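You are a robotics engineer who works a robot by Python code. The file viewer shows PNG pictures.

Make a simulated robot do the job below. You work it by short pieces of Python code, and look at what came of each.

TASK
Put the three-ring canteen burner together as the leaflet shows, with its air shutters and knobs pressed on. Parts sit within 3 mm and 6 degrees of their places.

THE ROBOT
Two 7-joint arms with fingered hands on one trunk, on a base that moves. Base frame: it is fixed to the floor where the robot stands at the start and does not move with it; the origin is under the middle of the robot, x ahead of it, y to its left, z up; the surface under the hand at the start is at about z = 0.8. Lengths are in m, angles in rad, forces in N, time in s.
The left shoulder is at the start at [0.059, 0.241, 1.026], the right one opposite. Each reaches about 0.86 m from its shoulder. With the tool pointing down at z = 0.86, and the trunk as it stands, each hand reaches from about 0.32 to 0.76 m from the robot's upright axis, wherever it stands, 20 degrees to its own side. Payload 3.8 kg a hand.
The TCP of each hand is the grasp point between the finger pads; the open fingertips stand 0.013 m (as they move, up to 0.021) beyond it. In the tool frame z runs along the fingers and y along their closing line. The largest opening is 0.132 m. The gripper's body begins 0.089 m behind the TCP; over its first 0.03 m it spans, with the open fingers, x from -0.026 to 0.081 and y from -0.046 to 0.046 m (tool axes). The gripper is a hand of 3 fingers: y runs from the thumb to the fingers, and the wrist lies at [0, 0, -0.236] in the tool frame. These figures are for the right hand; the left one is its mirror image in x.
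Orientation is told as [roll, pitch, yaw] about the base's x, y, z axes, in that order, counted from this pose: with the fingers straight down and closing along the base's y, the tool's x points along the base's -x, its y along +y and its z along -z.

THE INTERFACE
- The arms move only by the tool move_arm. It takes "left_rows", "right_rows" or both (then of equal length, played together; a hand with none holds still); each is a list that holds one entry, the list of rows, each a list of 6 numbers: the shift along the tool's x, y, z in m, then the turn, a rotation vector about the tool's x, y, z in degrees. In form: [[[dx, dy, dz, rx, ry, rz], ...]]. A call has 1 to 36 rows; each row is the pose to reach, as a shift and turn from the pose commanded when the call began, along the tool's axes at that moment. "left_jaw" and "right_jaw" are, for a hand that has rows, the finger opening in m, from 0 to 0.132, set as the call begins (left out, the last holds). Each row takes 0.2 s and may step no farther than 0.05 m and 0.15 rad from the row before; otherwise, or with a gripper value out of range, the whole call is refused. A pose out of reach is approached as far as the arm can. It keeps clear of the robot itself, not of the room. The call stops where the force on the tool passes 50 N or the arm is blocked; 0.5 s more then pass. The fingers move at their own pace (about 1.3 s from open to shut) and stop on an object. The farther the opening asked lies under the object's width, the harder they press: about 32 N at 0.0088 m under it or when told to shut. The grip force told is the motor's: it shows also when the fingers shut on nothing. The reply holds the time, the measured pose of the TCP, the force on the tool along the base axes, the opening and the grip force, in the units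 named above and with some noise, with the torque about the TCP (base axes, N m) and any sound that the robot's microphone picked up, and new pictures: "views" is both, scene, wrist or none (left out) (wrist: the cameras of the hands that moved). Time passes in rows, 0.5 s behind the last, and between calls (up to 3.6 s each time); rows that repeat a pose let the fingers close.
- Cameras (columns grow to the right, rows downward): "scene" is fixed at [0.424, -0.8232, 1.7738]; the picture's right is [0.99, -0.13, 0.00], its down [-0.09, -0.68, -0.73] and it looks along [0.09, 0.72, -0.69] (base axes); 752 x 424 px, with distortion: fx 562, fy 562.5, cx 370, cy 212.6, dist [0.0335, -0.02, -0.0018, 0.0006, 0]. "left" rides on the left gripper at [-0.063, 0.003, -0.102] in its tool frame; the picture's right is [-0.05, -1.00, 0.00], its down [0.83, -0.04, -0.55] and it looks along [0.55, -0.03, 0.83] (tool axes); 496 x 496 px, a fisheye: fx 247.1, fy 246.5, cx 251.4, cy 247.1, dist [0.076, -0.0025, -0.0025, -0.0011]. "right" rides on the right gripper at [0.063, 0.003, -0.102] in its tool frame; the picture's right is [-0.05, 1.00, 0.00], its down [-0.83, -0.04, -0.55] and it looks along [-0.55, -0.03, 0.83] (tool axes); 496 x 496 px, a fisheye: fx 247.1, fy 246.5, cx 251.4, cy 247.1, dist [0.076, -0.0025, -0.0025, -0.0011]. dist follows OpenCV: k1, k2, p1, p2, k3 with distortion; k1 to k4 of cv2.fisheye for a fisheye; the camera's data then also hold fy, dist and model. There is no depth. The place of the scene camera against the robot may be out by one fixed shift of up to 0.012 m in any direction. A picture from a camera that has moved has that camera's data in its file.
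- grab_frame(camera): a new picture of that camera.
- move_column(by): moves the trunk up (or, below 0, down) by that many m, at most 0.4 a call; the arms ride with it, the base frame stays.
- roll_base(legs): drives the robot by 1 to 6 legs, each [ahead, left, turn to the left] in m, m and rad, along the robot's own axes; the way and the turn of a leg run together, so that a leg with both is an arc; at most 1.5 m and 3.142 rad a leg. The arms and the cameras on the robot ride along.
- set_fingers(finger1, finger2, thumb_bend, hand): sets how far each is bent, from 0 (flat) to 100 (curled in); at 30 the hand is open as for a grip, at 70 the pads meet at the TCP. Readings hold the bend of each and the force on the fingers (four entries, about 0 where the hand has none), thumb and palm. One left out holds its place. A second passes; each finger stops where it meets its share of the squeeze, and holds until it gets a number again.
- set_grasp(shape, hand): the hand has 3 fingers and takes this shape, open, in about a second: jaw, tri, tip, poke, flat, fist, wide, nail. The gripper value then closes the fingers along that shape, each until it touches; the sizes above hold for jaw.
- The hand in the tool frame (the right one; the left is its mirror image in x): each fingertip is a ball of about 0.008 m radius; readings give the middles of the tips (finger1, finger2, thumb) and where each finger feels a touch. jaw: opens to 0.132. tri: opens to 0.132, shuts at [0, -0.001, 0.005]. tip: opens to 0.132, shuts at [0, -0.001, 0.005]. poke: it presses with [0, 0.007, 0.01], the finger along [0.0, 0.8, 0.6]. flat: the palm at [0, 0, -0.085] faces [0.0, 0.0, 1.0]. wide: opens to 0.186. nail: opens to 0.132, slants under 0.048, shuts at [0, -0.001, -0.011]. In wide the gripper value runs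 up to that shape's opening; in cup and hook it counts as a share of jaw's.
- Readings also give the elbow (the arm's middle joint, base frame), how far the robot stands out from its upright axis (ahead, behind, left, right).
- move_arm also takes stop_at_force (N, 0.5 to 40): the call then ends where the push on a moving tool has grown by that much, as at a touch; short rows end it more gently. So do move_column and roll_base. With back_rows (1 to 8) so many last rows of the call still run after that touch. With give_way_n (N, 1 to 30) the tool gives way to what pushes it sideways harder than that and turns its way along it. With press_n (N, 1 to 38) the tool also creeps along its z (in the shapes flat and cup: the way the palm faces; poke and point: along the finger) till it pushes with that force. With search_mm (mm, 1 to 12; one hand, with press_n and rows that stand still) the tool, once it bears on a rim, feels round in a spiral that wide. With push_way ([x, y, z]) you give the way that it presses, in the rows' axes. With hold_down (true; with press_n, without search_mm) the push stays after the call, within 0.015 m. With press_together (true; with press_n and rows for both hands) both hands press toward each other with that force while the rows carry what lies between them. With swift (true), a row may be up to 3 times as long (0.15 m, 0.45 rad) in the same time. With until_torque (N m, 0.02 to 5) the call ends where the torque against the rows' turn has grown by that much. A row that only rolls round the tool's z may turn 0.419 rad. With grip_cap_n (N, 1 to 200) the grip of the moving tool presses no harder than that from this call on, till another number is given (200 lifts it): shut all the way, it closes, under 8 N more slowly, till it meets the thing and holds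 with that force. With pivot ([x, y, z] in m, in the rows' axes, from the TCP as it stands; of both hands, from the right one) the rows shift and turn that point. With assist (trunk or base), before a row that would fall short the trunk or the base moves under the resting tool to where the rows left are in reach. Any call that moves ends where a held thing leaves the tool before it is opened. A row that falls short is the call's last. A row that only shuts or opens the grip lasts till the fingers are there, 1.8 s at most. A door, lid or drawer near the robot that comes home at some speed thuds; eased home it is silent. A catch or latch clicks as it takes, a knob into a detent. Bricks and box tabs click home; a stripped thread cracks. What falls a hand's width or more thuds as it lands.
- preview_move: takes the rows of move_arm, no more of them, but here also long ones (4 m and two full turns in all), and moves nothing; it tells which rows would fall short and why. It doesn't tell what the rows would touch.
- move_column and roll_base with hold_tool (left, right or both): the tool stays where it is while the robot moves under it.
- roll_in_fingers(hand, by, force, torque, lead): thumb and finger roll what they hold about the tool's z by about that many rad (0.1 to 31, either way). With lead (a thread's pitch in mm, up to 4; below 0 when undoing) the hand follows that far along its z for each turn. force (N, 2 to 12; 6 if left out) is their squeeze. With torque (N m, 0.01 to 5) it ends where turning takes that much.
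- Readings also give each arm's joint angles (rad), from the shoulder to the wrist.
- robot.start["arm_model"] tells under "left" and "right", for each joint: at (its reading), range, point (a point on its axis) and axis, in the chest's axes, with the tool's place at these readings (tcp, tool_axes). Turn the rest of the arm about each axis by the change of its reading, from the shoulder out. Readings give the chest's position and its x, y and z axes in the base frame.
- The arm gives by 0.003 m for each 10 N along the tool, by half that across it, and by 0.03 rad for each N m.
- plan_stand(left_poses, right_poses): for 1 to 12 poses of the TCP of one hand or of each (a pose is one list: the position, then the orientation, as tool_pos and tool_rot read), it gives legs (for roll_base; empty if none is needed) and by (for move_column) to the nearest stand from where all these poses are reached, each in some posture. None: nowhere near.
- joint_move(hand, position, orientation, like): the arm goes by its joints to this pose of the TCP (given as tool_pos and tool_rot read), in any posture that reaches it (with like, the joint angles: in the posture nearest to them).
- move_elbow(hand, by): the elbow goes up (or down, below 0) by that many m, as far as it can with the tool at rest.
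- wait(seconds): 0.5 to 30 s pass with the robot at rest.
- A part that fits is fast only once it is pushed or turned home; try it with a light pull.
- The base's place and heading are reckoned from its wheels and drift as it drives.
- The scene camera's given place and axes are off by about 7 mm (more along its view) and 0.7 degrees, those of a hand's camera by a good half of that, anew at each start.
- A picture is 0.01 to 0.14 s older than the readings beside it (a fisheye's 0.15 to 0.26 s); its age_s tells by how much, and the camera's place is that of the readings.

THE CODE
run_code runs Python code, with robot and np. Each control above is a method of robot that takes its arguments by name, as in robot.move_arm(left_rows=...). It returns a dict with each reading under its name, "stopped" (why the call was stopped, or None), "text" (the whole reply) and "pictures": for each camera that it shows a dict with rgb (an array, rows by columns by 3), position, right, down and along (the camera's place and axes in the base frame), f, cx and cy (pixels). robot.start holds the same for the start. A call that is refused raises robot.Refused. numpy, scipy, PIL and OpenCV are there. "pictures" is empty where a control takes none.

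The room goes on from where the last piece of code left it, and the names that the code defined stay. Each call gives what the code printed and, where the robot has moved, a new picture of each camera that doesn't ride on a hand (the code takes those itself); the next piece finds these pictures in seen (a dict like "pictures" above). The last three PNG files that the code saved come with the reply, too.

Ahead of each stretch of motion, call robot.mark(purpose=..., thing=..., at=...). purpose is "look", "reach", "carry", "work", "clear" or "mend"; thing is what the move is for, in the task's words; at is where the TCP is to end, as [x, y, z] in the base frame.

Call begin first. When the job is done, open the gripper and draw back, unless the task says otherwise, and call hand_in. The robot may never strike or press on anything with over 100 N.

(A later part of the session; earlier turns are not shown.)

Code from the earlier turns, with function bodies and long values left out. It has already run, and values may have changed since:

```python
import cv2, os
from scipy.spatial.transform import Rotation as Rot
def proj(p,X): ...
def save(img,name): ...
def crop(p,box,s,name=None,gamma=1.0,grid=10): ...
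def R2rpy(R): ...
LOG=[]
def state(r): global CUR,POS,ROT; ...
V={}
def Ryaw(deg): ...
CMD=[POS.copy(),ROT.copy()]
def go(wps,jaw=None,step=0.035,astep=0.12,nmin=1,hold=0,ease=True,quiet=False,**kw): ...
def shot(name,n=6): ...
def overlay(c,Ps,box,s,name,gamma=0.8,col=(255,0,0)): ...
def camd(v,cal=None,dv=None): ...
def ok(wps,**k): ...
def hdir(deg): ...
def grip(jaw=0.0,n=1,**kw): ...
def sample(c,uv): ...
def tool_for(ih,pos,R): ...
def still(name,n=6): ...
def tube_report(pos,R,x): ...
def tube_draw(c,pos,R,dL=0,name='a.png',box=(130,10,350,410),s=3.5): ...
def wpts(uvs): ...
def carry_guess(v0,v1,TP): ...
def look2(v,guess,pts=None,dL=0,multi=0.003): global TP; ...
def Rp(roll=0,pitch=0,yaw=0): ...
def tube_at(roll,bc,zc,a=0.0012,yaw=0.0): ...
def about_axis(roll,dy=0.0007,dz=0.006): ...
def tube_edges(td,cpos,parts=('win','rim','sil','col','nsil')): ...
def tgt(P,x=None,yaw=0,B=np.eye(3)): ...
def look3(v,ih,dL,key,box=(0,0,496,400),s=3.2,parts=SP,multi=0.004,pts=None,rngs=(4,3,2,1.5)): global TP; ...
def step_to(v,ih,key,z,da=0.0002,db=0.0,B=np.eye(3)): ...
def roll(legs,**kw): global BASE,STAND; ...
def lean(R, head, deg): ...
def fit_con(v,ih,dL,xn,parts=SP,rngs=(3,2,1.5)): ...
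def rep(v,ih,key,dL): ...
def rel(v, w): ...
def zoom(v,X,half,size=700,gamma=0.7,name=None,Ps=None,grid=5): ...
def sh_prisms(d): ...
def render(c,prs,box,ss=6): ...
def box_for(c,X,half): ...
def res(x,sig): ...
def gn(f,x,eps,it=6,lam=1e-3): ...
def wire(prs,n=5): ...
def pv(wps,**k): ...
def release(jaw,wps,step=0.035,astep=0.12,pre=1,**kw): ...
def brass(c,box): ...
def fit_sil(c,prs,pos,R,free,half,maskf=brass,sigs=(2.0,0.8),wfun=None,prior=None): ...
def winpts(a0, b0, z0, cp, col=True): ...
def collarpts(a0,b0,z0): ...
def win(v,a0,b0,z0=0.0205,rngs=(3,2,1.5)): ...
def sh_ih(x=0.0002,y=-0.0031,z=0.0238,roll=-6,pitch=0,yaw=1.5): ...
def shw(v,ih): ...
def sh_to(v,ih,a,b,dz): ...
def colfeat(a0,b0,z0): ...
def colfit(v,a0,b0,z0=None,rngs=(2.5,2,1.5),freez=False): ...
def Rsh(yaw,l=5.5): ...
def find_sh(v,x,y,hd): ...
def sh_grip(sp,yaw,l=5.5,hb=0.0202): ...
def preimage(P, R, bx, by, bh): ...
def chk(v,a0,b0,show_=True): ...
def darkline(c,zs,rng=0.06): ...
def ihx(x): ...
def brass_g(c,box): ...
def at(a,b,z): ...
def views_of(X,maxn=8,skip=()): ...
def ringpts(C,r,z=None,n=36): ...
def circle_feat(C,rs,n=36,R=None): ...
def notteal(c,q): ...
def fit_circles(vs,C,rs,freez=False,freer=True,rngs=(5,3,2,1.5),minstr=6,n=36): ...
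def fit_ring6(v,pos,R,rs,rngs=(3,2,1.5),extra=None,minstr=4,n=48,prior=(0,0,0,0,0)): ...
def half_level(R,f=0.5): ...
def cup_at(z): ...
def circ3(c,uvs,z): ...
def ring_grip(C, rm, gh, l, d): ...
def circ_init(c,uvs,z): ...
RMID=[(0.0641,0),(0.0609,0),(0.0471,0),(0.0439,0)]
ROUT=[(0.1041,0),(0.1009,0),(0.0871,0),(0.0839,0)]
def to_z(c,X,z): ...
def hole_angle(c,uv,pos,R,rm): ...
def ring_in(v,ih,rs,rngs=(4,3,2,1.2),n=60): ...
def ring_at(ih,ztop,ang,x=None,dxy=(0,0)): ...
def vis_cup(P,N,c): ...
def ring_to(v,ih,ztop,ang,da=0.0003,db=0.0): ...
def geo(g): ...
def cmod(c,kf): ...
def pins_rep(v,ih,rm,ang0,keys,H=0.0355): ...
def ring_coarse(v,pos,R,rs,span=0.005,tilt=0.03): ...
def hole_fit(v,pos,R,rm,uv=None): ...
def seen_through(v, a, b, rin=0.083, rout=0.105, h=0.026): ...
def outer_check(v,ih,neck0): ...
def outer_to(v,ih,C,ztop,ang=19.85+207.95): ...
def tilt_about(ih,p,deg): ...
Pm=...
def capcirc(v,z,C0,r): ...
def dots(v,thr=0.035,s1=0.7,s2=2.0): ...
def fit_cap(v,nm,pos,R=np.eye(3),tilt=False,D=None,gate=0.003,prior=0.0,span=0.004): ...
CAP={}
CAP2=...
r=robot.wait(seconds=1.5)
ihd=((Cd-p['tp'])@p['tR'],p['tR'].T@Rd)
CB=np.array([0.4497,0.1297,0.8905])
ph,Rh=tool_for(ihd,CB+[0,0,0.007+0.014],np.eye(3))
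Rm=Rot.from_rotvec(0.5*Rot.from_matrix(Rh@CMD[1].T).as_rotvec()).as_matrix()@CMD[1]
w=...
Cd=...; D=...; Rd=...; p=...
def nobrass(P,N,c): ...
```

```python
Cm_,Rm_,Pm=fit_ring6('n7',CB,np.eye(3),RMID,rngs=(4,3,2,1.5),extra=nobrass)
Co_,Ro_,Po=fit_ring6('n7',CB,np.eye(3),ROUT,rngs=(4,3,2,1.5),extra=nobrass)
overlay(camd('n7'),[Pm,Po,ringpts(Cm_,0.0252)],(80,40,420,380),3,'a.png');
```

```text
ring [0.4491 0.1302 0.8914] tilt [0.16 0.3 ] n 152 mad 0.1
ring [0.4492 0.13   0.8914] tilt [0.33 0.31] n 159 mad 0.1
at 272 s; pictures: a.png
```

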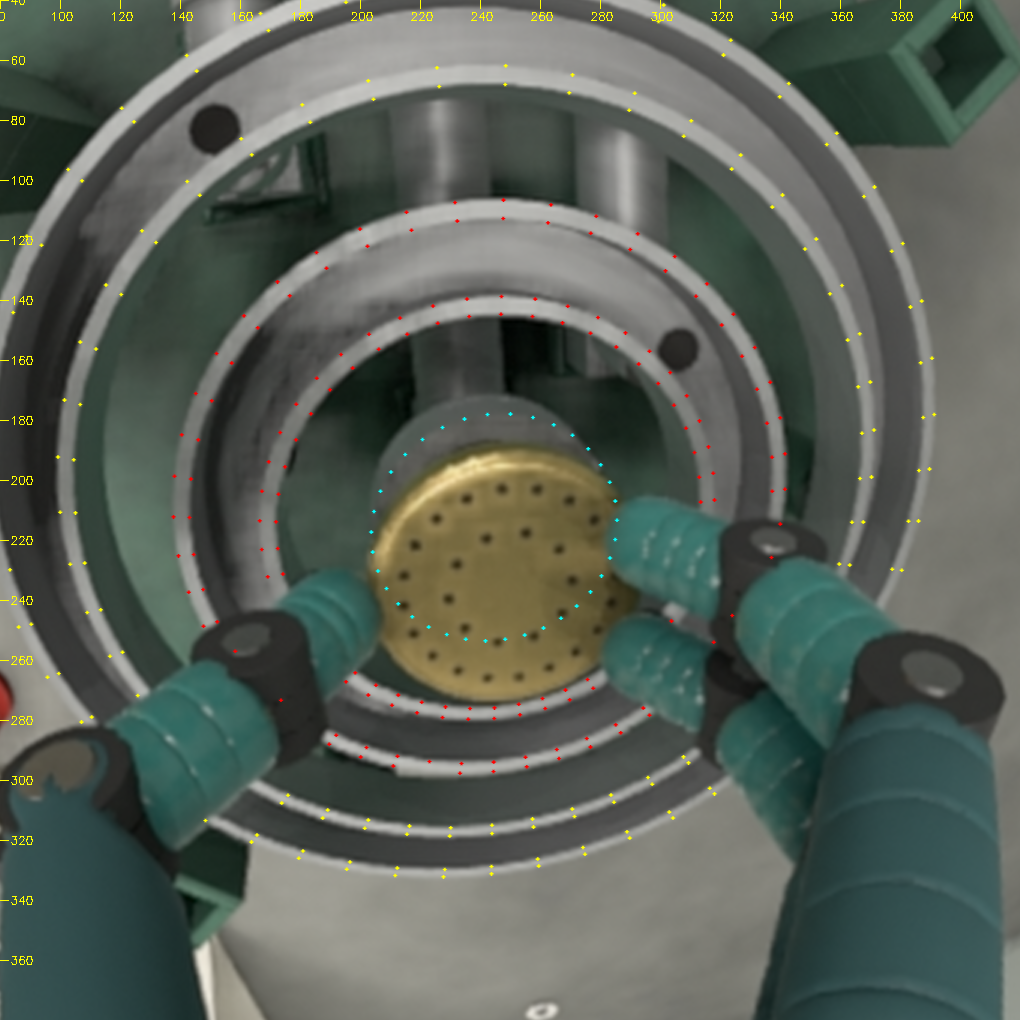

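```python
d=(Cm_+Co_)/2-Cd
w=[(CMD[0]+[d[0],d[1],-0.008],CMD[1]),(CMD[0]+[d[0],d[1],-0.0175],CMD[1])]
r=go(w,step=0.004,ease=False,stop_at_force=2.5)
p=still('n8'); D=dots('n8')
Cd,Rd=fit_cap('n8','disc',p['tp']+p['tR']@ihd[0],R=p['tR']@ihd[1],D=D,tilt=True)
print('in hand',((Cd-p['tp'])@p['tR']*1000).round(1),CUR['right_fingertips'],CUR['right_finger forces'],CUR['right_touch'],CUR['right_mean force'])
Cm_,Rm_,Pm=fit_ring6('n8',Cm_,np.eye(3),RMID,rngs=(4,3,2,1.5),extra=nobrass)
Co_,Ro_,Po=fit_ring6('n8',Co_,np.eye(3),ROUT,rngs=(4,3,2,1.5),extra=nobrass)
print('disc - rings',((Cd-Cm_)*1000).round(1))
crop(p,(120,120,380,360),4,'a.png',0.8,20);
```

```text
t 273.6 stop stopped in row 5 (right hand): the force on the tool changed by as much as was asked; the commanded pose now lies on the row's line, as far along as the tool got pos [0.4532 0.1244 0.9036] rpy [ 9.9  1.8 20.1] F [-0.4, 0.3, 1.1] M [-0.03, -0.01, -0.04] w 0.0388 g 10.1 q [1.939, 0.906, -0.983, 1.855, 1.73, -1.672, -0.201] elb [0.4829, -0.2, 1.0554]
  > right joints allow a turn about the tool's z of: [3.316, -2.793]
  > stopped in row 5 (right hand): the force on the tool changed by as much as was asked; the commanded pose now lies on the row's line, as far along as the tool got
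F [-0.3, -0.2, -1.9] M [-0.07, 0.0, 0.01] w 0.0387 g 9.8
n8 tool [0.4527 0.1245 0.9046] [ 9.83  1.83 20.2 ] sd [0. 0. 0.]
n8 disc [0.4492 0.1278 0.8983] tilt [0.1  0.16] n 21 / 26 mad 0.038
in hand [1.9 3.2 7. ] [[0.0124, 0.0276, 0.0054], [-0.0122, 0.0287, 0.0054], [0.001, -0.0267, 0.0037]] [4.5, 4.3, 0.0, 0.0, 8.4, 0.1] [[0.0074, 0.0271, 0.0137], [-0.0065, 0.0276, 0.0137], [0.001, -0.0206, 0.005]] [-0.31, 0.38, -0.39]
ring [0.4498 0.1285 0.8912] tilt [0.33 0.35] n 146 mad 0.11
ring [0.4498 0.1283 0.8912] tilt [0.36 0.31] n 156 mad 0.1
disc - rings [-0.6 -0.6  7.1]
at 274 s; pictures: scene, a.png
```

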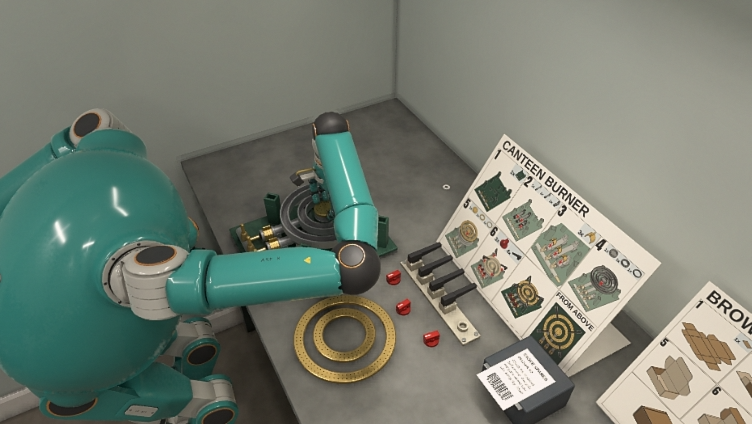

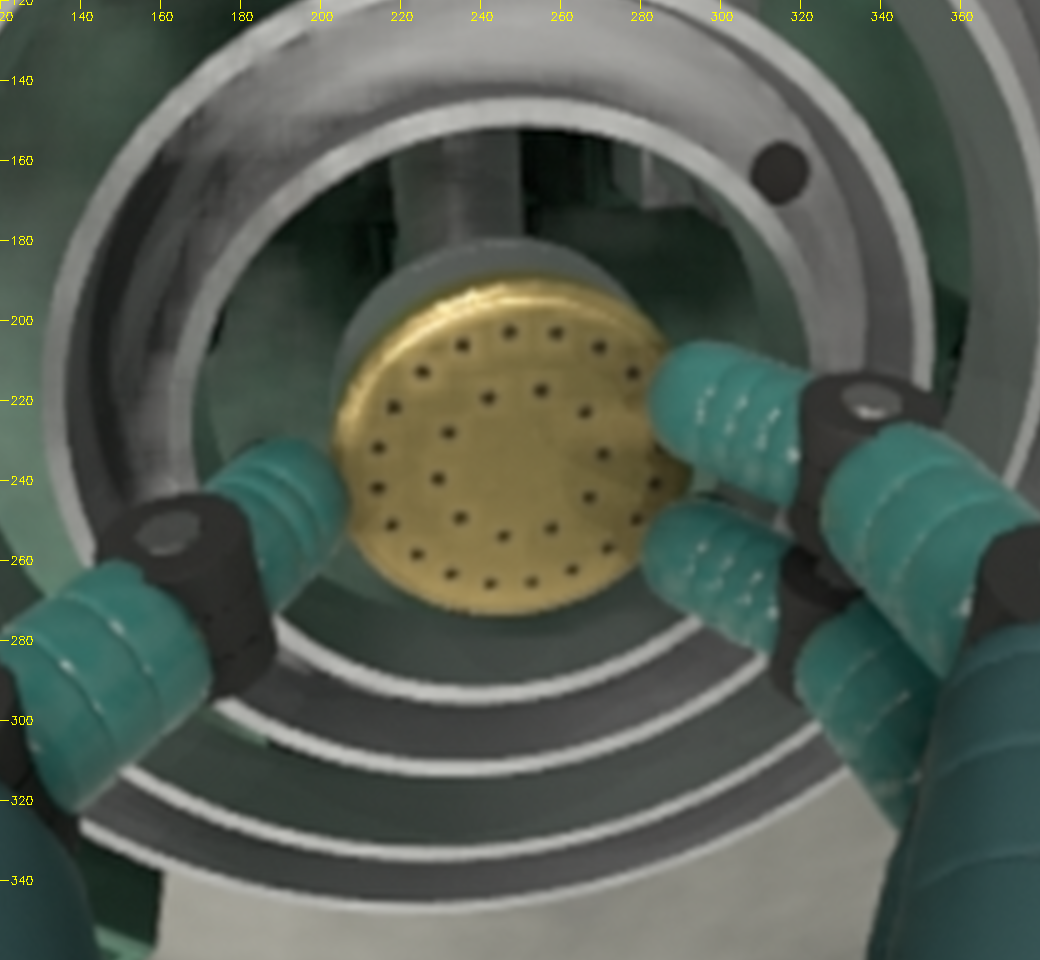

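```python
robot.mark(purpose='clear',thing='small brass cap',at=list(CMD[0]+[0,0,0.035]))
r=release(0.047,[(CMD[0]+[0,0,0.012],CMD[1]),(CMD[0]+[0,-0.004,0.035],Rsh(26,7))],pre=2,grip_cap_n=200)
p=still('n9'); D=dots('n9'); print(CUR['right_mean force'])
Cm_,Rm_,Pm=fit_ring6('n9',Cm_,np.eye(3),RMID,rngs=(4,3,2,1.5),extra=nobrass)
Co_,Ro_,Po=fit_ring6('n9',Co_,np.eye(3),ROUT,rngs=(4,3,2,1.5),extra=nobrass)
Cd,Rd=fit_cap('n9','disc',Cm_+[0,0,0.007],D=D,tilt=True)
print('disc - rings',((Cd-Cm_)*1000).round(1))
crop(p,(120,100,380,340),4,'a.png',0.8,20)
import re
for t in LOG[-45:]:
    g=lambda k:(re.search(k+r': (.*)',t) or [0,''])[1]
    print(g('time_s'),g('right_tool_pos'),g('right_wrist_force'),g('right_moment'),g('right_width'),g('right_grip_force'),g('right_touch'))
```

```text
t 276.0 stop None pos [0.454  0.1216 0.9405] rpy [ 6.9  0.  26.4] F [0.2, 0.0, -0.3] M [0.02, 0.0, 0.02] w 0.0474 g 0.0 q [2.019, 0.892, -0.962, 1.826, 1.768, -1.766, -0.286] elb [0.4843, -0.187, 1.0811]
  > right joints allow a turn about the tool's z of: [3.316, -2.618]
F [0.6, -0.4, -0.1] M [-0.01, 0.02, -0.04] w 0.0474 g 0.0
n9 tool [0.4526 0.1207 0.9398] [ 6.95  0.04 26.16] sd [0. 0. 0.]
[-0.14, -0.02, -0.48]
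ring [0.4496 0.1288 0.8908] tilt [0.29 0.37] n 155 mad 0.11
ring [0.4496 0.1286 0.8907] tilt [0.37 0.3 ] n 158 mad 0.1
n9 disc [0.449  0.1287 0.8979] tilt [0.3  0.35] n 30 / 32 mad 0.035
disc - rings [-0.6 -0.1  7.2]
145.1 [0.3231, 0.0865, 0.8977] [0.2, -0.3, -0.2] [0.0, 0.02, 0.02] 0.0001 18.2 [[0.0081, 0.0026, 0.0086], [-0.0104, 0.0021, 0.0043], [-0.0009, -0.002, 0.006]]
146.9 [0.3253, 0.0835, 0.8789] [-0.8, -0.2, 0.1] [0.01, 0.0, 0.02] 0.0001 18.4 [[0.0074, 0.0024, 0.0089], [-0.0091, 0.0016, 0.0036], [-0.0011, -0.0022, 0.0056]]
148.8 [0.3249, 0.084, 0.872] [-0.5, 1.3, 1.7] [0.07, -0.01, 0.06] 0.0001 17.7 [[0.0085, 0.0028, 0.0085], [-0.0104, 0.0025, 0.0077], [0.0009, -0.0007, 0.0043]]
149.7 [0.3254, 0.0818, 0.876] [0.6, 0.1, -0.4] [-0.01, 0.0, -0.01] 0.0001 18.1 [[0.0072, 0.0028, 0.0067], [-0.0114, 0.0024, 0.0038], [-0.0013, -0.0022, 0.0057]]
151.4 [0.324, 0.083, 0.861] [-0.7, 1.1, 1.5] [-0.03, 0.03, 0.07] 0.0001 18.2 [[0.0083, 0.0033, 0.0069], [-0.0106, 0.0018, 0.0044], [-0.0009, -0.002, 0.0061]]
153.2 [0.3238, 0.083, 0.861] [-1.0, -1.0, 4.1] [0.03, 0.02, 0.0] 0.0001 18.0 [[0.0087, 0.0027, 0.008], [-0.0116, 0.0021, 0.006], [-0.0011, -0.0026, 0.006]]
154.1 [0.3243, 0.0832, 0.8659] [0.4, 0.2, -1.5] [0.05, 0.02, 0.02] 0.0001 13.1 [[0.007, 0.0033, 0.007], [-0.0109, 0.001, 0.0039], [0.0001, -0.0016, 0.0043]]
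155.4 [0.3239, 0.0826, 0.8629] [0.4, 0.5, -0.8] [-0.02, 0.01, 0.02] 0.0001 16.0 [[0.0071, 0.003, 0.0076], [-0.0115, 0.0016, 0.0045], [-0.0008, -0.0019, 0.005]]
163.8 [0.5206, 0.5862, 0.8613] [0.9, -0.7, -1.0] [0.04, 0.01, 0.01] 0.008 0.0 
166.1 [0.5096, 0.6005, 0.8337] [-1.0, -0.1, -0.3] [-0.03, -0.01, 0.0] 0.008 0.1 
171.7 [0.2029, 0.3383, 0.9523] [0.8, -0.7, -0.7] [0.0, -0.01, -0.02] 0.0 18.5 [-, [-0.008, 0.0004, 0.0045], [-0.0007, -0.0006, 0.0042]]
175.6 [0.3384, 0.0386, 0.9025] [0.3, -1.0, 0.8] [0.03, 0.02, -0.02] 0.0 18.0 [-, [-0.0082, 0.0012, 0.0031], [-0.0023, -0.0013, 0.0036]]
178.5 [0.5031, 0.0457, 0.8518] [-0.1, -0.3, 0.1] [0.01, -0.01, 0.0] 0.0 18.2 [-, [-0.0082, 0.0014, 0.0033], [-0.0022, -0.0002, 0.0043]]
179.6 [0.5036, 0.0458, 0.8507] [-0.2, 0.7, 1.3] [0.04, -0.03, 0.02] 0.0 17.7 [-, [-0.0082, 0.0007, 0.0041], [-0.0014, -0.0007, 0.0045]]
184.4 [0.5064, 0.0488, 0.8504] [0.1, 0.0, -0.1] [-0.02, -0.01, 0.0] 0.0115 0.1 
188.6 [0.3406, 0.0429, 0.8837] [0.2, -0.9, -0.3] [-0.01, -0.01, 0.03] 0.0 10.6 [[0.0081, 0.0019, 0.004], [-0.0101, 0.0009, 0.0036], [-0.0001, -0.001, 0.0041]]
190.0 [0.3394, 0.0434, 0.8764] [-0.2, 0.3, 0.4] [-0.02, 0.03, 0.0] 0.0 10.6 [[0.0071, 0.0023, 0.0042], [-0.0101, 0.002, 0.0044], [-0.0001, -0.0017, 0.0041]]
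192.0 [0.3388, 0.0442, 0.8608] [-1.7, 0.8, 4.8] [0.06, -0.05, -0.04] 0.0005 15.0 [[0.0082, 0.0022, 0.0043], [-0.0116, 0.0028, 0.0077], [0.0002, -0.0021, 0.0045]]
193.2 [0.3391, 0.0445, 0.8609] [-1.0, -0.7, 2.6] [0.03, -0.01, -0.01] 0.0004 14.7 [[0.008, 0.0022, 0.0061], [-0.012, 0.0024, 0.0068], [-0.0016, -0.0019, 0.0041]]
197.5 [0.3227, 0.0973, 0.8742] [-0.3, 0.4, 5.8] [-0.09, -0.03, -0.03] 0.0093 0.0 [-, -, [-0.0051, -0.0151, 0.0135]]
201.6 [0.6985, -0.178, 0.882] [0.5, 0.0, 1.1] [-0.02, 0.0, 0.01] 0.0679 0.1 
204.1 [0.7038, -0.1758, 0.8431] [-0.1, 0.8, -0.2] [-0.02, -0.02, 0.01] 0.0679 0.2 
205.3 [0.7037, -0.1749, 0.8474] [-0.3, -0.4, 0.6] [-0.01, 0.0, 0.0] 0.0585 4.5 
211.2 [0.4603, 0.1067, 0.9279] [0.6, 0.2, -0.8] [0.04, 0.0, -0.02] 0.0417 20.6 [[0.0077, 0.0241, 0.0051], [-0.0098, 0.0253, 0.0054], [0.0003, -0.0227, 0.0045]]
212.9 [0.4481, 0.1315, 0.9066] [-0.4, -1.2, -0.2] [-0.01, 0.0, 0.0] 0.0417 20.0 [[0.0083, 0.0238, 0.0052], [-0.0096, 0.0255, 0.0048], [0.0007, -0.0228, 0.0038]]
214.6 [0.4492, 0.1298, 0.9017] [-0.4, 0.0, -1.3] [0.0, -0.01, 0.0] 0.0418 19.9 [[0.0086, 0.0239, 0.0048], [-0.0101, 0.0249, 0.0045], [0.0001, -0.0233, 0.0038]]
216.5 [0.4503, 0.13, 0.8934] [-1.0, 0.3, 1.2] [0.05, 0.04, -0.01] 0.0418 20.2 [[0.0084, 0.0249, 0.0048], [-0.0098, 0.0248, 0.0052], [0.0003, -0.0231, 0.0041]]
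223.0 [0.2386, 0.3452, 0.8311] [0.0, 0.4, 0.1] [-0.01, -0.01, 0.02] 0.0292 0.1 
226.7 [0.2407, 0.3366, 0.8868] [-0.1, 0.0, -1.8] [-0.04, 0.12, 0.0] 0.0178 31.5 [[0.013, 0.0121, 0.0043], [-0.0133, 0.0116, 0.0037], [0.0, -0.0105, 0.0043]]
230.6 [0.4585, 0.0767, 0.9227] [0.3, 0.4, -2.3] [-0.11, -0.03, -0.01] 0.0179 31.6 [[0.0128, 0.0119, 0.0038], [-0.0128, 0.0114, 0.0044], [-0.001, -0.0101, 0.0035]]
232.4 [0.4546, 0.0769, 0.8993] [-0.1, 0.0, -1.0] [-0.08, 0.0, 0.03] 0.0179 32.1 [[0.0131, 0.0118, 0.0035], [-0.0134, 0.0115, 0.004], [0.0004, -0.0098, 0.0043]]
234.2 [0.457, 0.0759, 0.8921] [0.4, 0.7, -1.5] [-0.09, -0.02, -0.01] 0.0179 32.5 [[0.0127, 0.012, 0.0028], [-0.013, 0.011, 0.0047], [-0.0003, -0.0103, 0.0044]]
236.1 [0.4566, 0.0772, 0.8914] [1.0, 1.2, -2.1] [-0.05, 0.0, 0.0] 0.0181 32.1 [[0.0136, 0.011, 0.004], [-0.0126, 0.0111, 0.0039], [-0.0005, -0.0104, 0.0041]]
240.7 [0.3541, 0.3213, 0.8812] [-0.1, 0.7, -0.1] [-0.01, 0.01, 0.03] 0.024 0.0 
243.7 [0.3527, 0.3144, 0.8302] [0.0, 0.8, -0.6] [0.03, 0.03, -0.01] 0.0311 0.1 
247.6 [0.3529, 0.3134, 0.8702] [-0.1, 0.1, -2.8] [-0.15, -0.25, 0.01] 0.0207 31.9 [[0.0122, 0.0131, 0.003], [-0.0124, 0.0132, 0.0026], [-0.0016, -0.0093, 0.0048]]
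251.8 [0.4826, 0.0402, 0.9204] [-0.1, 0.0, -3.1] [-0.29, -0.1, 0.02] 0.0207 32.1 [[0.0116, 0.0137, 0.0032], [-0.0116, 0.0132, 0.0024], [-0.0008, -0.0099, 0.004]]
253.7 [0.4838, 0.0418, 0.896] [1.3, 0.8, -2.5] [-0.22, -0.12, -0.02] 0.0204 32.2 [[0.012, 0.0123, 0.0027], [-0.0122, 0.0126, 0.004], [-0.0012, -0.0103, 0.005]]
255.9 [0.4823, 0.0383, 0.8818] [1.4, 1.9, -1.6] [-0.15, -0.11, -0.02] 0.0199 32.1 [[0.0112, 0.0117, 0.0022], [-0.0115, 0.0125, 0.003], [-0.0011, -0.0108, 0.0043]]
260.1 [0.4532, -0.1559, 0.8659] [-0.4, 0.1, -0.1] [0.0, -0.02, 0.01] 0.025 0.0 
261.7 [0.4607, -0.1601, 0.8301] [0.5, 0.4, -0.9] [-0.01, 0.01, 0.0] 0.0485 0.0 
263.8 [0.4598, -0.1615, 0.8139] [1.0, 0.5, -0.2] [0.0, 0.05, -0.01] 0.0469 0.1 [-, -, [0.003, -0.0355, 0.01]]
266.0 [0.4609, -0.1616, 0.8345] [-0.5, -0.4, -2.5] [0.01, 0.01, 0.0] 0.0399 9.8 [[0.0065, 0.0273, 0.0136], [-0.0073, 0.027, 0.0132], [0.0012, -0.0215, 0.0044]]
271.2 [0.4539, 0.1249, 0.9199] [-0.1, 0.4, -1.1] [-0.02, -0.04, 0.01] 0.0388 9.7 [[0.0076, 0.0274, 0.0135], [-0.0075, 0.0266, 0.0139], [0.0011, -0.0208, 0.0053]]
273.6 [0.4532, 0.1244, 0.9036] [-0.4, 0.3, 1.1] [-0.03, -0.01, -0.04] 0.0388 10.1 [[0.0065, 0.0266, 0.0141], [-0.0062, 0.0271, 0.0144], [0.0015, -0.0207, 0.0052]]
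at 277 s; pictures: scene, a.png
```

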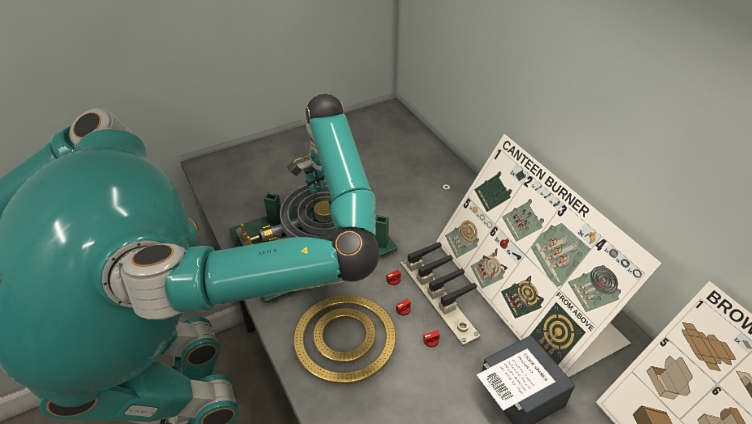

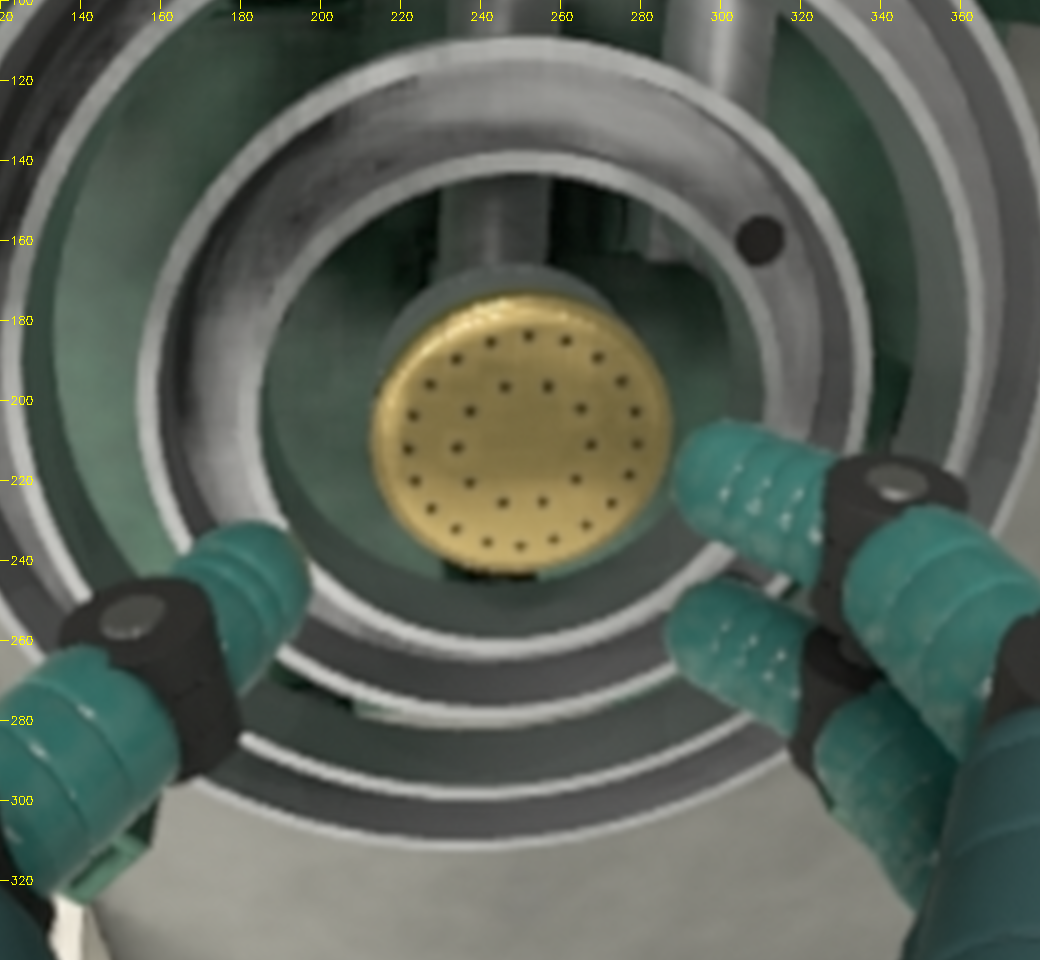

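```python
Cmid=np.array([0.461,-0.159,0.8112])
Rg=Ryaw(80)
ph=np.r_[Cmid[:2]+0.0008*hdir(-10),0.833]
w=[(np.array([0.456,0.02,0.942]),Rsh(45,4)),(np.array([0.461,-0.10,0.915]),Rsh(70,1)),(ph+[0,0.004,0.03],Ryaw(79)),(ph,Rg)]
if ok(w):
    robot.mark(purpose='reach',thing='middle brass cap',at=[ph[0],ph[1],0.814])
    go(w,jaw=0.129)
    p=still('o1'); D=dots('o1')
    Cm1=fit_cap('o1','mid',Cmid,D=D)[0]; Co1=fit_cap('o1','out',CAP['out'],D=D)[0]
    print(p['tips'])
    save(cv2.resize(p['rgb'],None,fx=2,fy=2,interpolation=cv2.INTER_CUBIC).clip(0,255).astype(np.uint8),'a.png')
```

```text
Traceback (most recent call last):
  File "code197", line 3, in <module>
    ph=np.r_[Cmid[:2]+0.0008*hdir(-10),0.833]
             ~~~~~~~~^~~~~~~~~~~~~~~~~
ValueError: operands could not be broadcast together with shapes (2,) (3,)
at 277 s; pictures: none, as the robot has not moved
```

```python
ph=Cmid+0.0008*hdir(-10); ph[2]=0.833
w=[(np.array([0.456,0.02,0.942]),Rsh(45,4)),(np.array([0.461,-0.10,0.915]),Rsh(70,1)),(ph+[0,0.004,0.03],Ryaw(79)),(ph,Rg)]
if ok(w):
    robot.mark(purpose='reach',thing='middle brass cap',at=[ph[0],ph[1],0.814])
    go(w,jaw=0.129)
    p=still('o1'); D=dots('o1')
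    Cm1=fit_cap('o1','mid',Cmid,D=D)[0]; Co1=fit_cap('o1','out',CAP['out'],D=D)[0]
    print(p['tips'])
    save(cv2.resize(p['rgb'],None,fx=2,fy=2,interpolation=cv2.INTER_CUBIC).clip(0,255).astype(np.uint8),'a.png')
```

```text
t 279.2 stop None pos [ 0.462  -0.1576  0.8351] rpy [ 0.1 -0.1 80.2] F [-0.1, 0.8, 0.7] M [0.0, 0.01, 0.0] w 0.1292 g 0.0 q [1.351, 1.737, -0.806, 2.297, 1.702, -1.457, -1.693] elb [0.3521, -0.4319, 1.1038]
  > right joints allow a turn about the tool's z of: [4.712, -1.222]
  err mm [0.2 1.5 2.1] deg [0.08 0.1  0.21]
F [0.7, -0.2, 0.2] M [-0.01, -0.03, -0.02] w 0.1292 g 0.1
o1 tool [ 0.4612 -0.158   0.8354] [ 2.000e-02 -1.400e-01  8.012e+01] sd [0. 0. 0.]
o1 mid [ 0.4622 -0.1582  0.8115] tilt [-0.  0.] n 86 / 98 mad 0.07
o1 out [ 0.4627 -0.1639  0.8114] tilt [-0.  0.] n 129 / 137 mad 0.108
[[ 0.0122  0.0717  0.0054]
 [-0.0118  0.0725  0.0043]
 [ 0.0001 -0.0741  0.0046]]
at 280 s; pictures: scene, a.png
```

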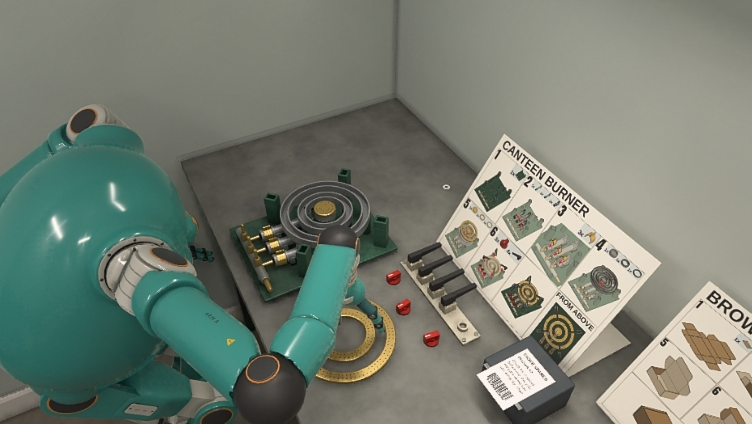

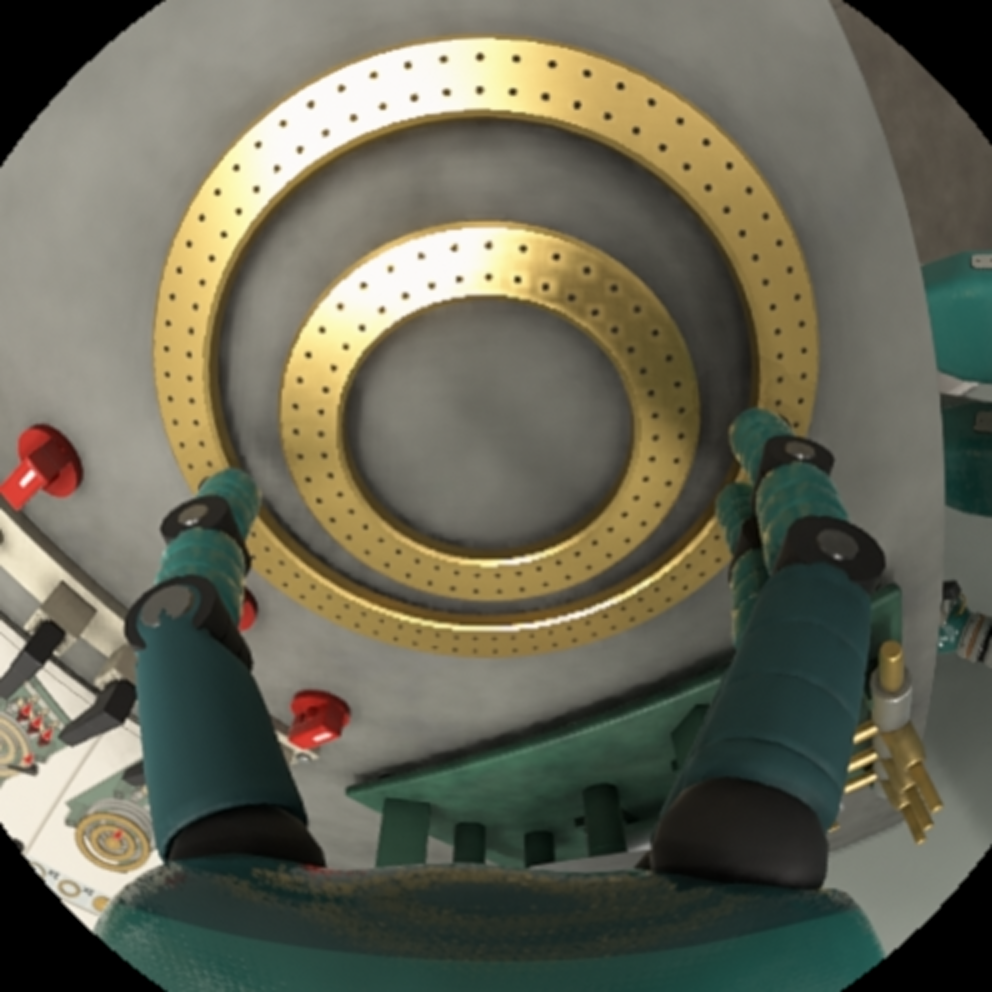

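```python
Pg=Cm1.copy(); Pg[2]=0.8115
Rg=Ryaw(80)
w=[rel('o1',(Pg+[0,0,0.012],Rg)),rel('o1',(Pg,Rg))]
r=go(w,step=0.005,ease=False,stop_at_force=5)
print(r['right_finger forces'],r['right_fingertips'],r.get('right_touch'))
p=shot('o2'); D=dots('o2')
Cm2=fit_cap('o2','mid',Cm1,D=D)[0]; Co2=fit_cap('o2','out',Co1,D=D)[0]
print('in hand',((Cm2-p['tp'])@p['tR']*1000).round(1))
crop(p,(70,100,420,360),3.5,'a.png',1.0,20);
```

```text
t 281.5 stop stopped in row 5 (right hand): the force on the tool changed by as much as was asked; the commanded pose now lies on the row's line, as far along as the tool got pos [ 0.4641 -0.1593  0.8127] rpy [ 0.1 -0.1 80.1] F [0.5, 0.8, 1.9] M [-0.01, 0.03, 0.01] w 0.129 g 0.1 q [1.306, 1.714, -0.831, 2.293, 1.639, -1.419, -1.686] elb [0.3531, -0.4307, 1.0912]
  > right joints allow a turn about the tool's z of: [4.538, -1.222]
  > stopped in row 5 (right hand): the force on the tool changed by as much as was asked; the commanded pose now lies on the row's line, as far along as the tool got
[0.5, 0.5, 0.1, 0.0, 1.1, 0.1] [[0.0119, 0.0725, 0.005], [-0.0118, 0.0725, 0.0043], [0.0001, -0.0741, 0.0046]] [[0.0122, 0.0743, 0.012], [-0.0115, 0.0737, 0.0117], [0.0002, -0.0739, 0.0128]]
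o2 tool [ 0.4627 -0.1589  0.8126] [-5.000e-02  1.000e-02  8.009e+01] sd [0. 0. 0.]
o2 mid [ 0.4628 -0.1588  0.8113] tilt [-0.  0.] n 85 / 105 mad 0.111
o2 out [ 0.4634 -0.1647  0.8113] tilt [-0.  0.] n 120 / 132 mad 0.174
in hand [-0.1 -0.1  1.3]
at 282 s; pictures: scene, a.png
```

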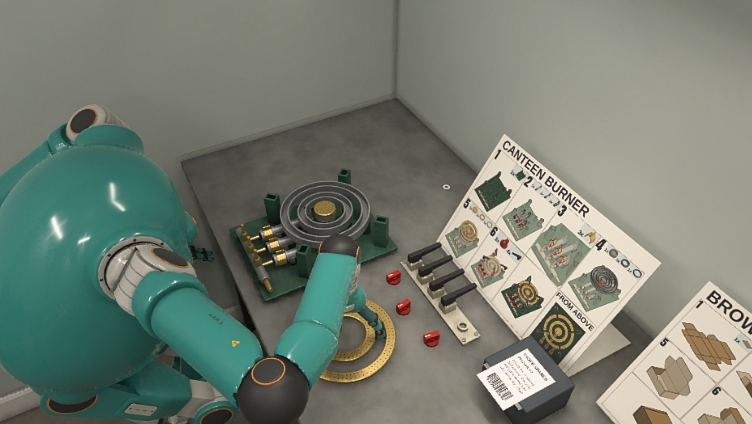

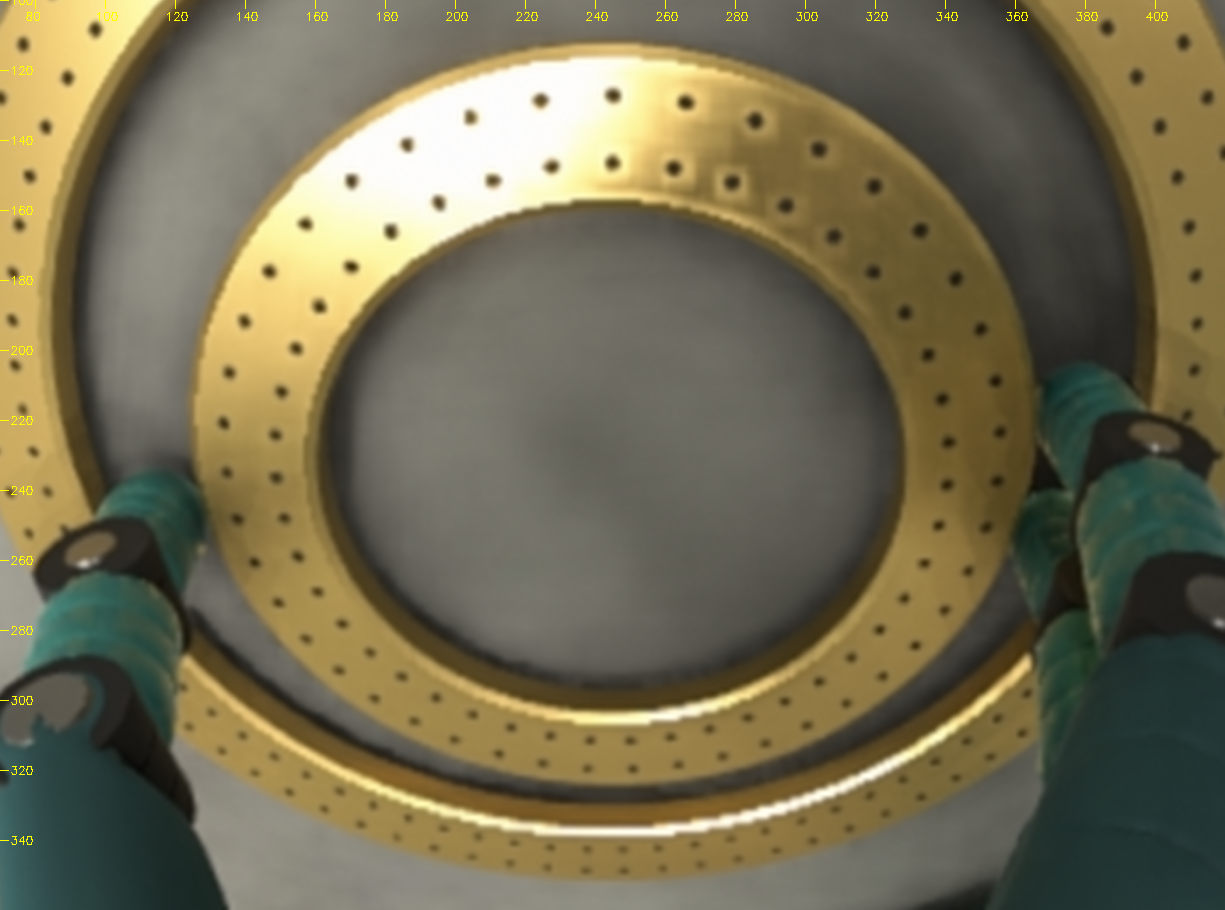

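```python
r=grip(0.10,n=4,grip_cap_n=20); print(r['right_touch'])
p=shot('o3'); D=dots('o3')
Cd,Rd=fit_cap('o3','mid',Cm2,D=D,tilt=True)
print('in hand',((Cd-p['tp'])@p['tR']*1000).round(1))
```

```text
t 282.6 stop None pos [ 0.464  -0.1595  0.8132] rpy [ 0.  -0.1 80.2] F [-1.0, -0.3, 2.4] M [0.01, -0.01, -0.02] w 0.1203 g 20.1 q [1.307, 1.716, -0.831, 2.293, 1.641, -1.419, -1.686] elb [0.3531, -0.4307, 1.0912]
  > right joints allow a turn about the tool's z of: [4.538, -1.222]
  tips [[0.0122, 0.0668, 0.0047], [-0.0124, 0.0671, 0.0064], [0.0001, -0.0686, 0.005]] [10.3, 10.8, 0.0, 0.0, 19.4, 0.1]
[[0.0095, 0.0625, 0.0054], [-0.0111, 0.0632, 0.0063], [-0.0006, -0.0643, 0.0054]]
o3 tool [ 0.462  -0.159   0.8125] [1.000e-02 0.000e+00 8.006e+01] sd [0. 0. 0.]
o3 mid [ 0.4634 -0.1588  0.8109] tilt [-0.15  0.5 ] n 81 / 104 mad 0.037
in hand [-0.4 -1.3  1.6]
at 283 s; pictures: scene
```

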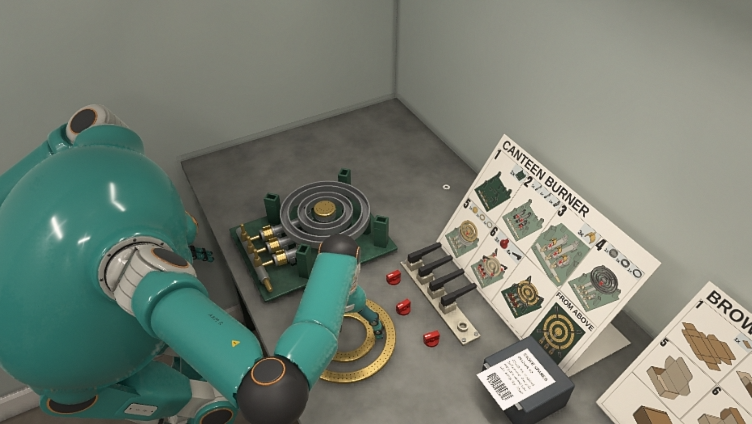

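```python
robot.mark(purpose='carry',thing='middle brass cap',at=[0.4497,0.1297,0.90])
go([(CMD[0]+[0,0,0.022],CMD[1])],nmin=4)
p=still('o4'); D=dots('o4')
Cd,Rd=fit_cap('o4','mid',Cd+[0,0,0.021],D=D,tilt=True)
print('in hand',((Cd-p['tp'])@p['tR']*1000).round(1),CUR['right_fingertips'],CUR['right_finger forces'],CUR['right_touch'],CUR['right_mean force'])
Co4=fit_cap('o4','out',Co2,D=D)[0]
crop(p,(70,60,420,360),3.5,'a.png',1.0,20);
```

```text
t 283.8 stop None pos [ 0.4634 -0.1582  0.8325] rpy [ 0.1 -0.1 80.2] F [0.0, -0.2, -4.8] M [0.0, -0.02, 0.01] w 0.1199 g 20.0 q [1.337, 1.737, -0.798, 2.293, 1.696, -1.456, -1.696] elb [0.3487, -0.4325, 1.1008]
  > right joints allow a turn about the tool's z of: [4.538, -1.222]
  err mm [-0.7  1.1 -2.2] deg [0.01 0.06 0.11]
F [-0.2, -1.2, -5.1] M [-0.03, 0.01, -0.03] w 0.1199 g 19.5
o4 tool [ 0.4615 -0.1593  0.8314] [ 9.00e-02 -1.00e-02  8.01e+01] sd [0. 0. 0.]
o4 mid [ 0.4631 -0.1591  0.8294] tilt [0.18 0.53] n 77 / 116 mad 0.031
in hand [-0.5 -1.5  2. ] [[0.0122, 0.0668, 0.0047], [-0.0124, 0.0671, 0.0064], [0.0001, -0.0686, 0.005]] [9.6, 9.8, 0.1, 0.1, 19.4, 0.0] [[0.0108, 0.0619, 0.005], [-0.0104, 0.0617, 0.0053], [-0.0007, -0.0642, 0.0051]] [-0.05, -0.13, -4.86]
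o4 out [ 0.462  -0.1643  0.8095] tilt [-0.  0.] n 117 / 131 mad 0.116
at 284 s; pictures: scene, a.png
```

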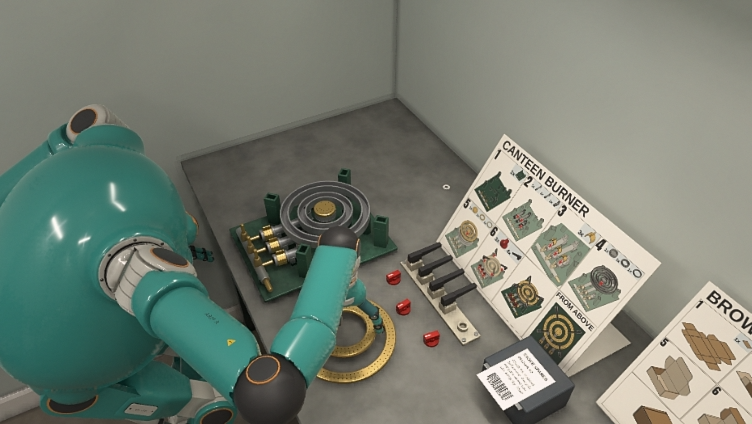

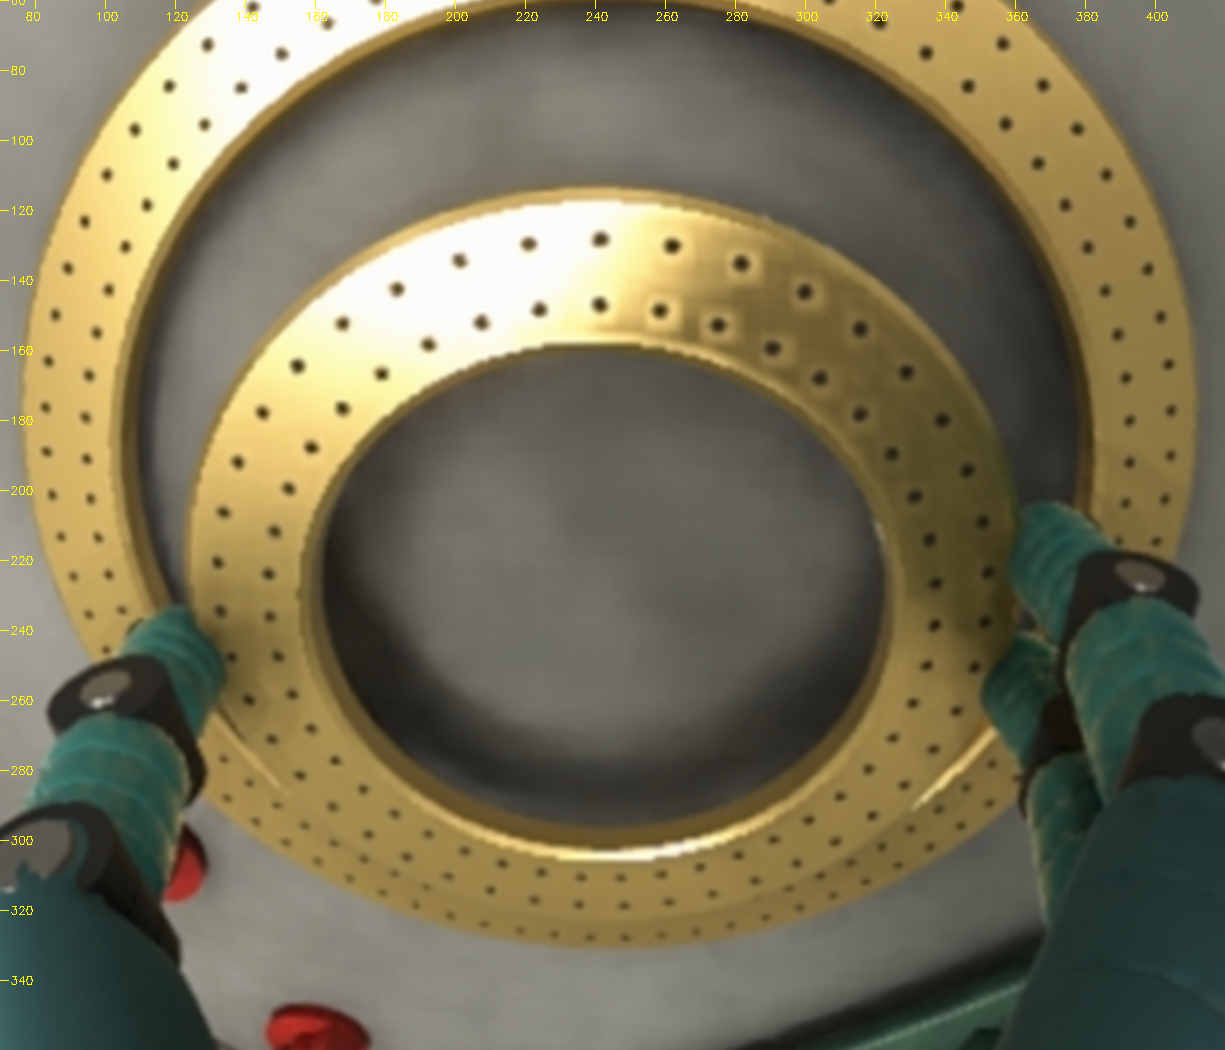

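```python
p=V['o4']; ihm=((Cd-p['tp'])@p['tR'],p['tR'].T@Rd)
CB=np.array([0.4495,0.1290,0.8910]); Rb=Rot.from_rotvec([0,0,0]).as_matrix()
Rh=CMD[1]; ph=CB+[0,0,0.007+0.014]-Rh@ihm[0]
w=[(CMD[0]+[0,0.008,0.05],Rh),(np.array([0.460,-0.09,0.932]),Rh),(np.array([0.452,0.09,0.938]),Rh),(ph+[0,-0.004,0.009],Rh),(ph,Rh)]
if ok(w,step=0.028):
    robot.mark(purpose='carry',thing='middle brass cap',at=list(ph-[0,0,0.014]))
    go(w,step=0.028)
    p=still('o5'); D=dots('o5')
    Cd,Rd=fit_cap('o5','mid',p['tp']+p['tR']@ihm[0],R=p['tR']@ihm[1],D=D,tilt=True)
    print('in hand',((Cd-p['tp'])@p['tR']*1000).round(1),CUR['right_fingertips'],CUR['right_finger forces'],CUR['right_touch'])
    Cs,Rs=fit_cap('o5','disc',CB+[0,0,0.007],D=D,span=0.003)
    Co_,Ro_,Po=fit_ring6('o5',Cs-[0,0,0.0072],np.eye(3),ROUT,rngs=(4,3,2,1.5),extra=nobrass)
    overlay(camd('o5'),[Po],(60,20,440,380),3,'a.png')
```

```text
t 287.8 stop None pos [0.4471 0.1295 0.9119] rpy [ 0.1  0.  80. ] F [-0.5, 0.1, -4.3] M [0.01, -0.03, 0.01] w 0.1198 g 19.8 q [2.091, 0.831, -1.143, 1.812, 1.737, -1.731, -1.189] elb [0.4824, -0.1618, 1.0931]
  > right joints allow a turn about the tool's z of: [4.189, -1.745]
  err mm [-0.8  0.8 -2.1] deg [-0.11  0.02 -0.11]
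F [0.1, -0.4, -5.1] M [-0.02, 0.0, 0.0] w 0.1198 g 20.3
o5 tool [0.4458 0.1303 0.9116] [ 9.000e-02 -4.000e-02  8.013e+01] sd [0. 0. 0.]
o5 mid [0.4475 0.1308 0.9093] tilt [0.29 0.59] n 77 / 93 mad 0.028
in hand [-0.8 -1.6  2.3] [[0.0122, 0.0669, 0.0059], [-0.0124, 0.0671, 0.0064], [0.0001, -0.0686, 0.005]] [9.5, 9.9, 0.1, 0.0, 19.4, 0.0] [[0.0097, 0.0623, 0.0052], [-0.0109, 0.0618, 0.005], [0.0003, -0.0643, 0.005]]
o5 disc [0.4481 0.1297 0.8983] tilt [-0.  0.] n 30 / 32 mad 0.023
ring [0.4485 0.1296 0.8914] tilt [-0.15  0.3 ] n 159 mad 0.1
at 288 s; pictures: scene, a.png
```

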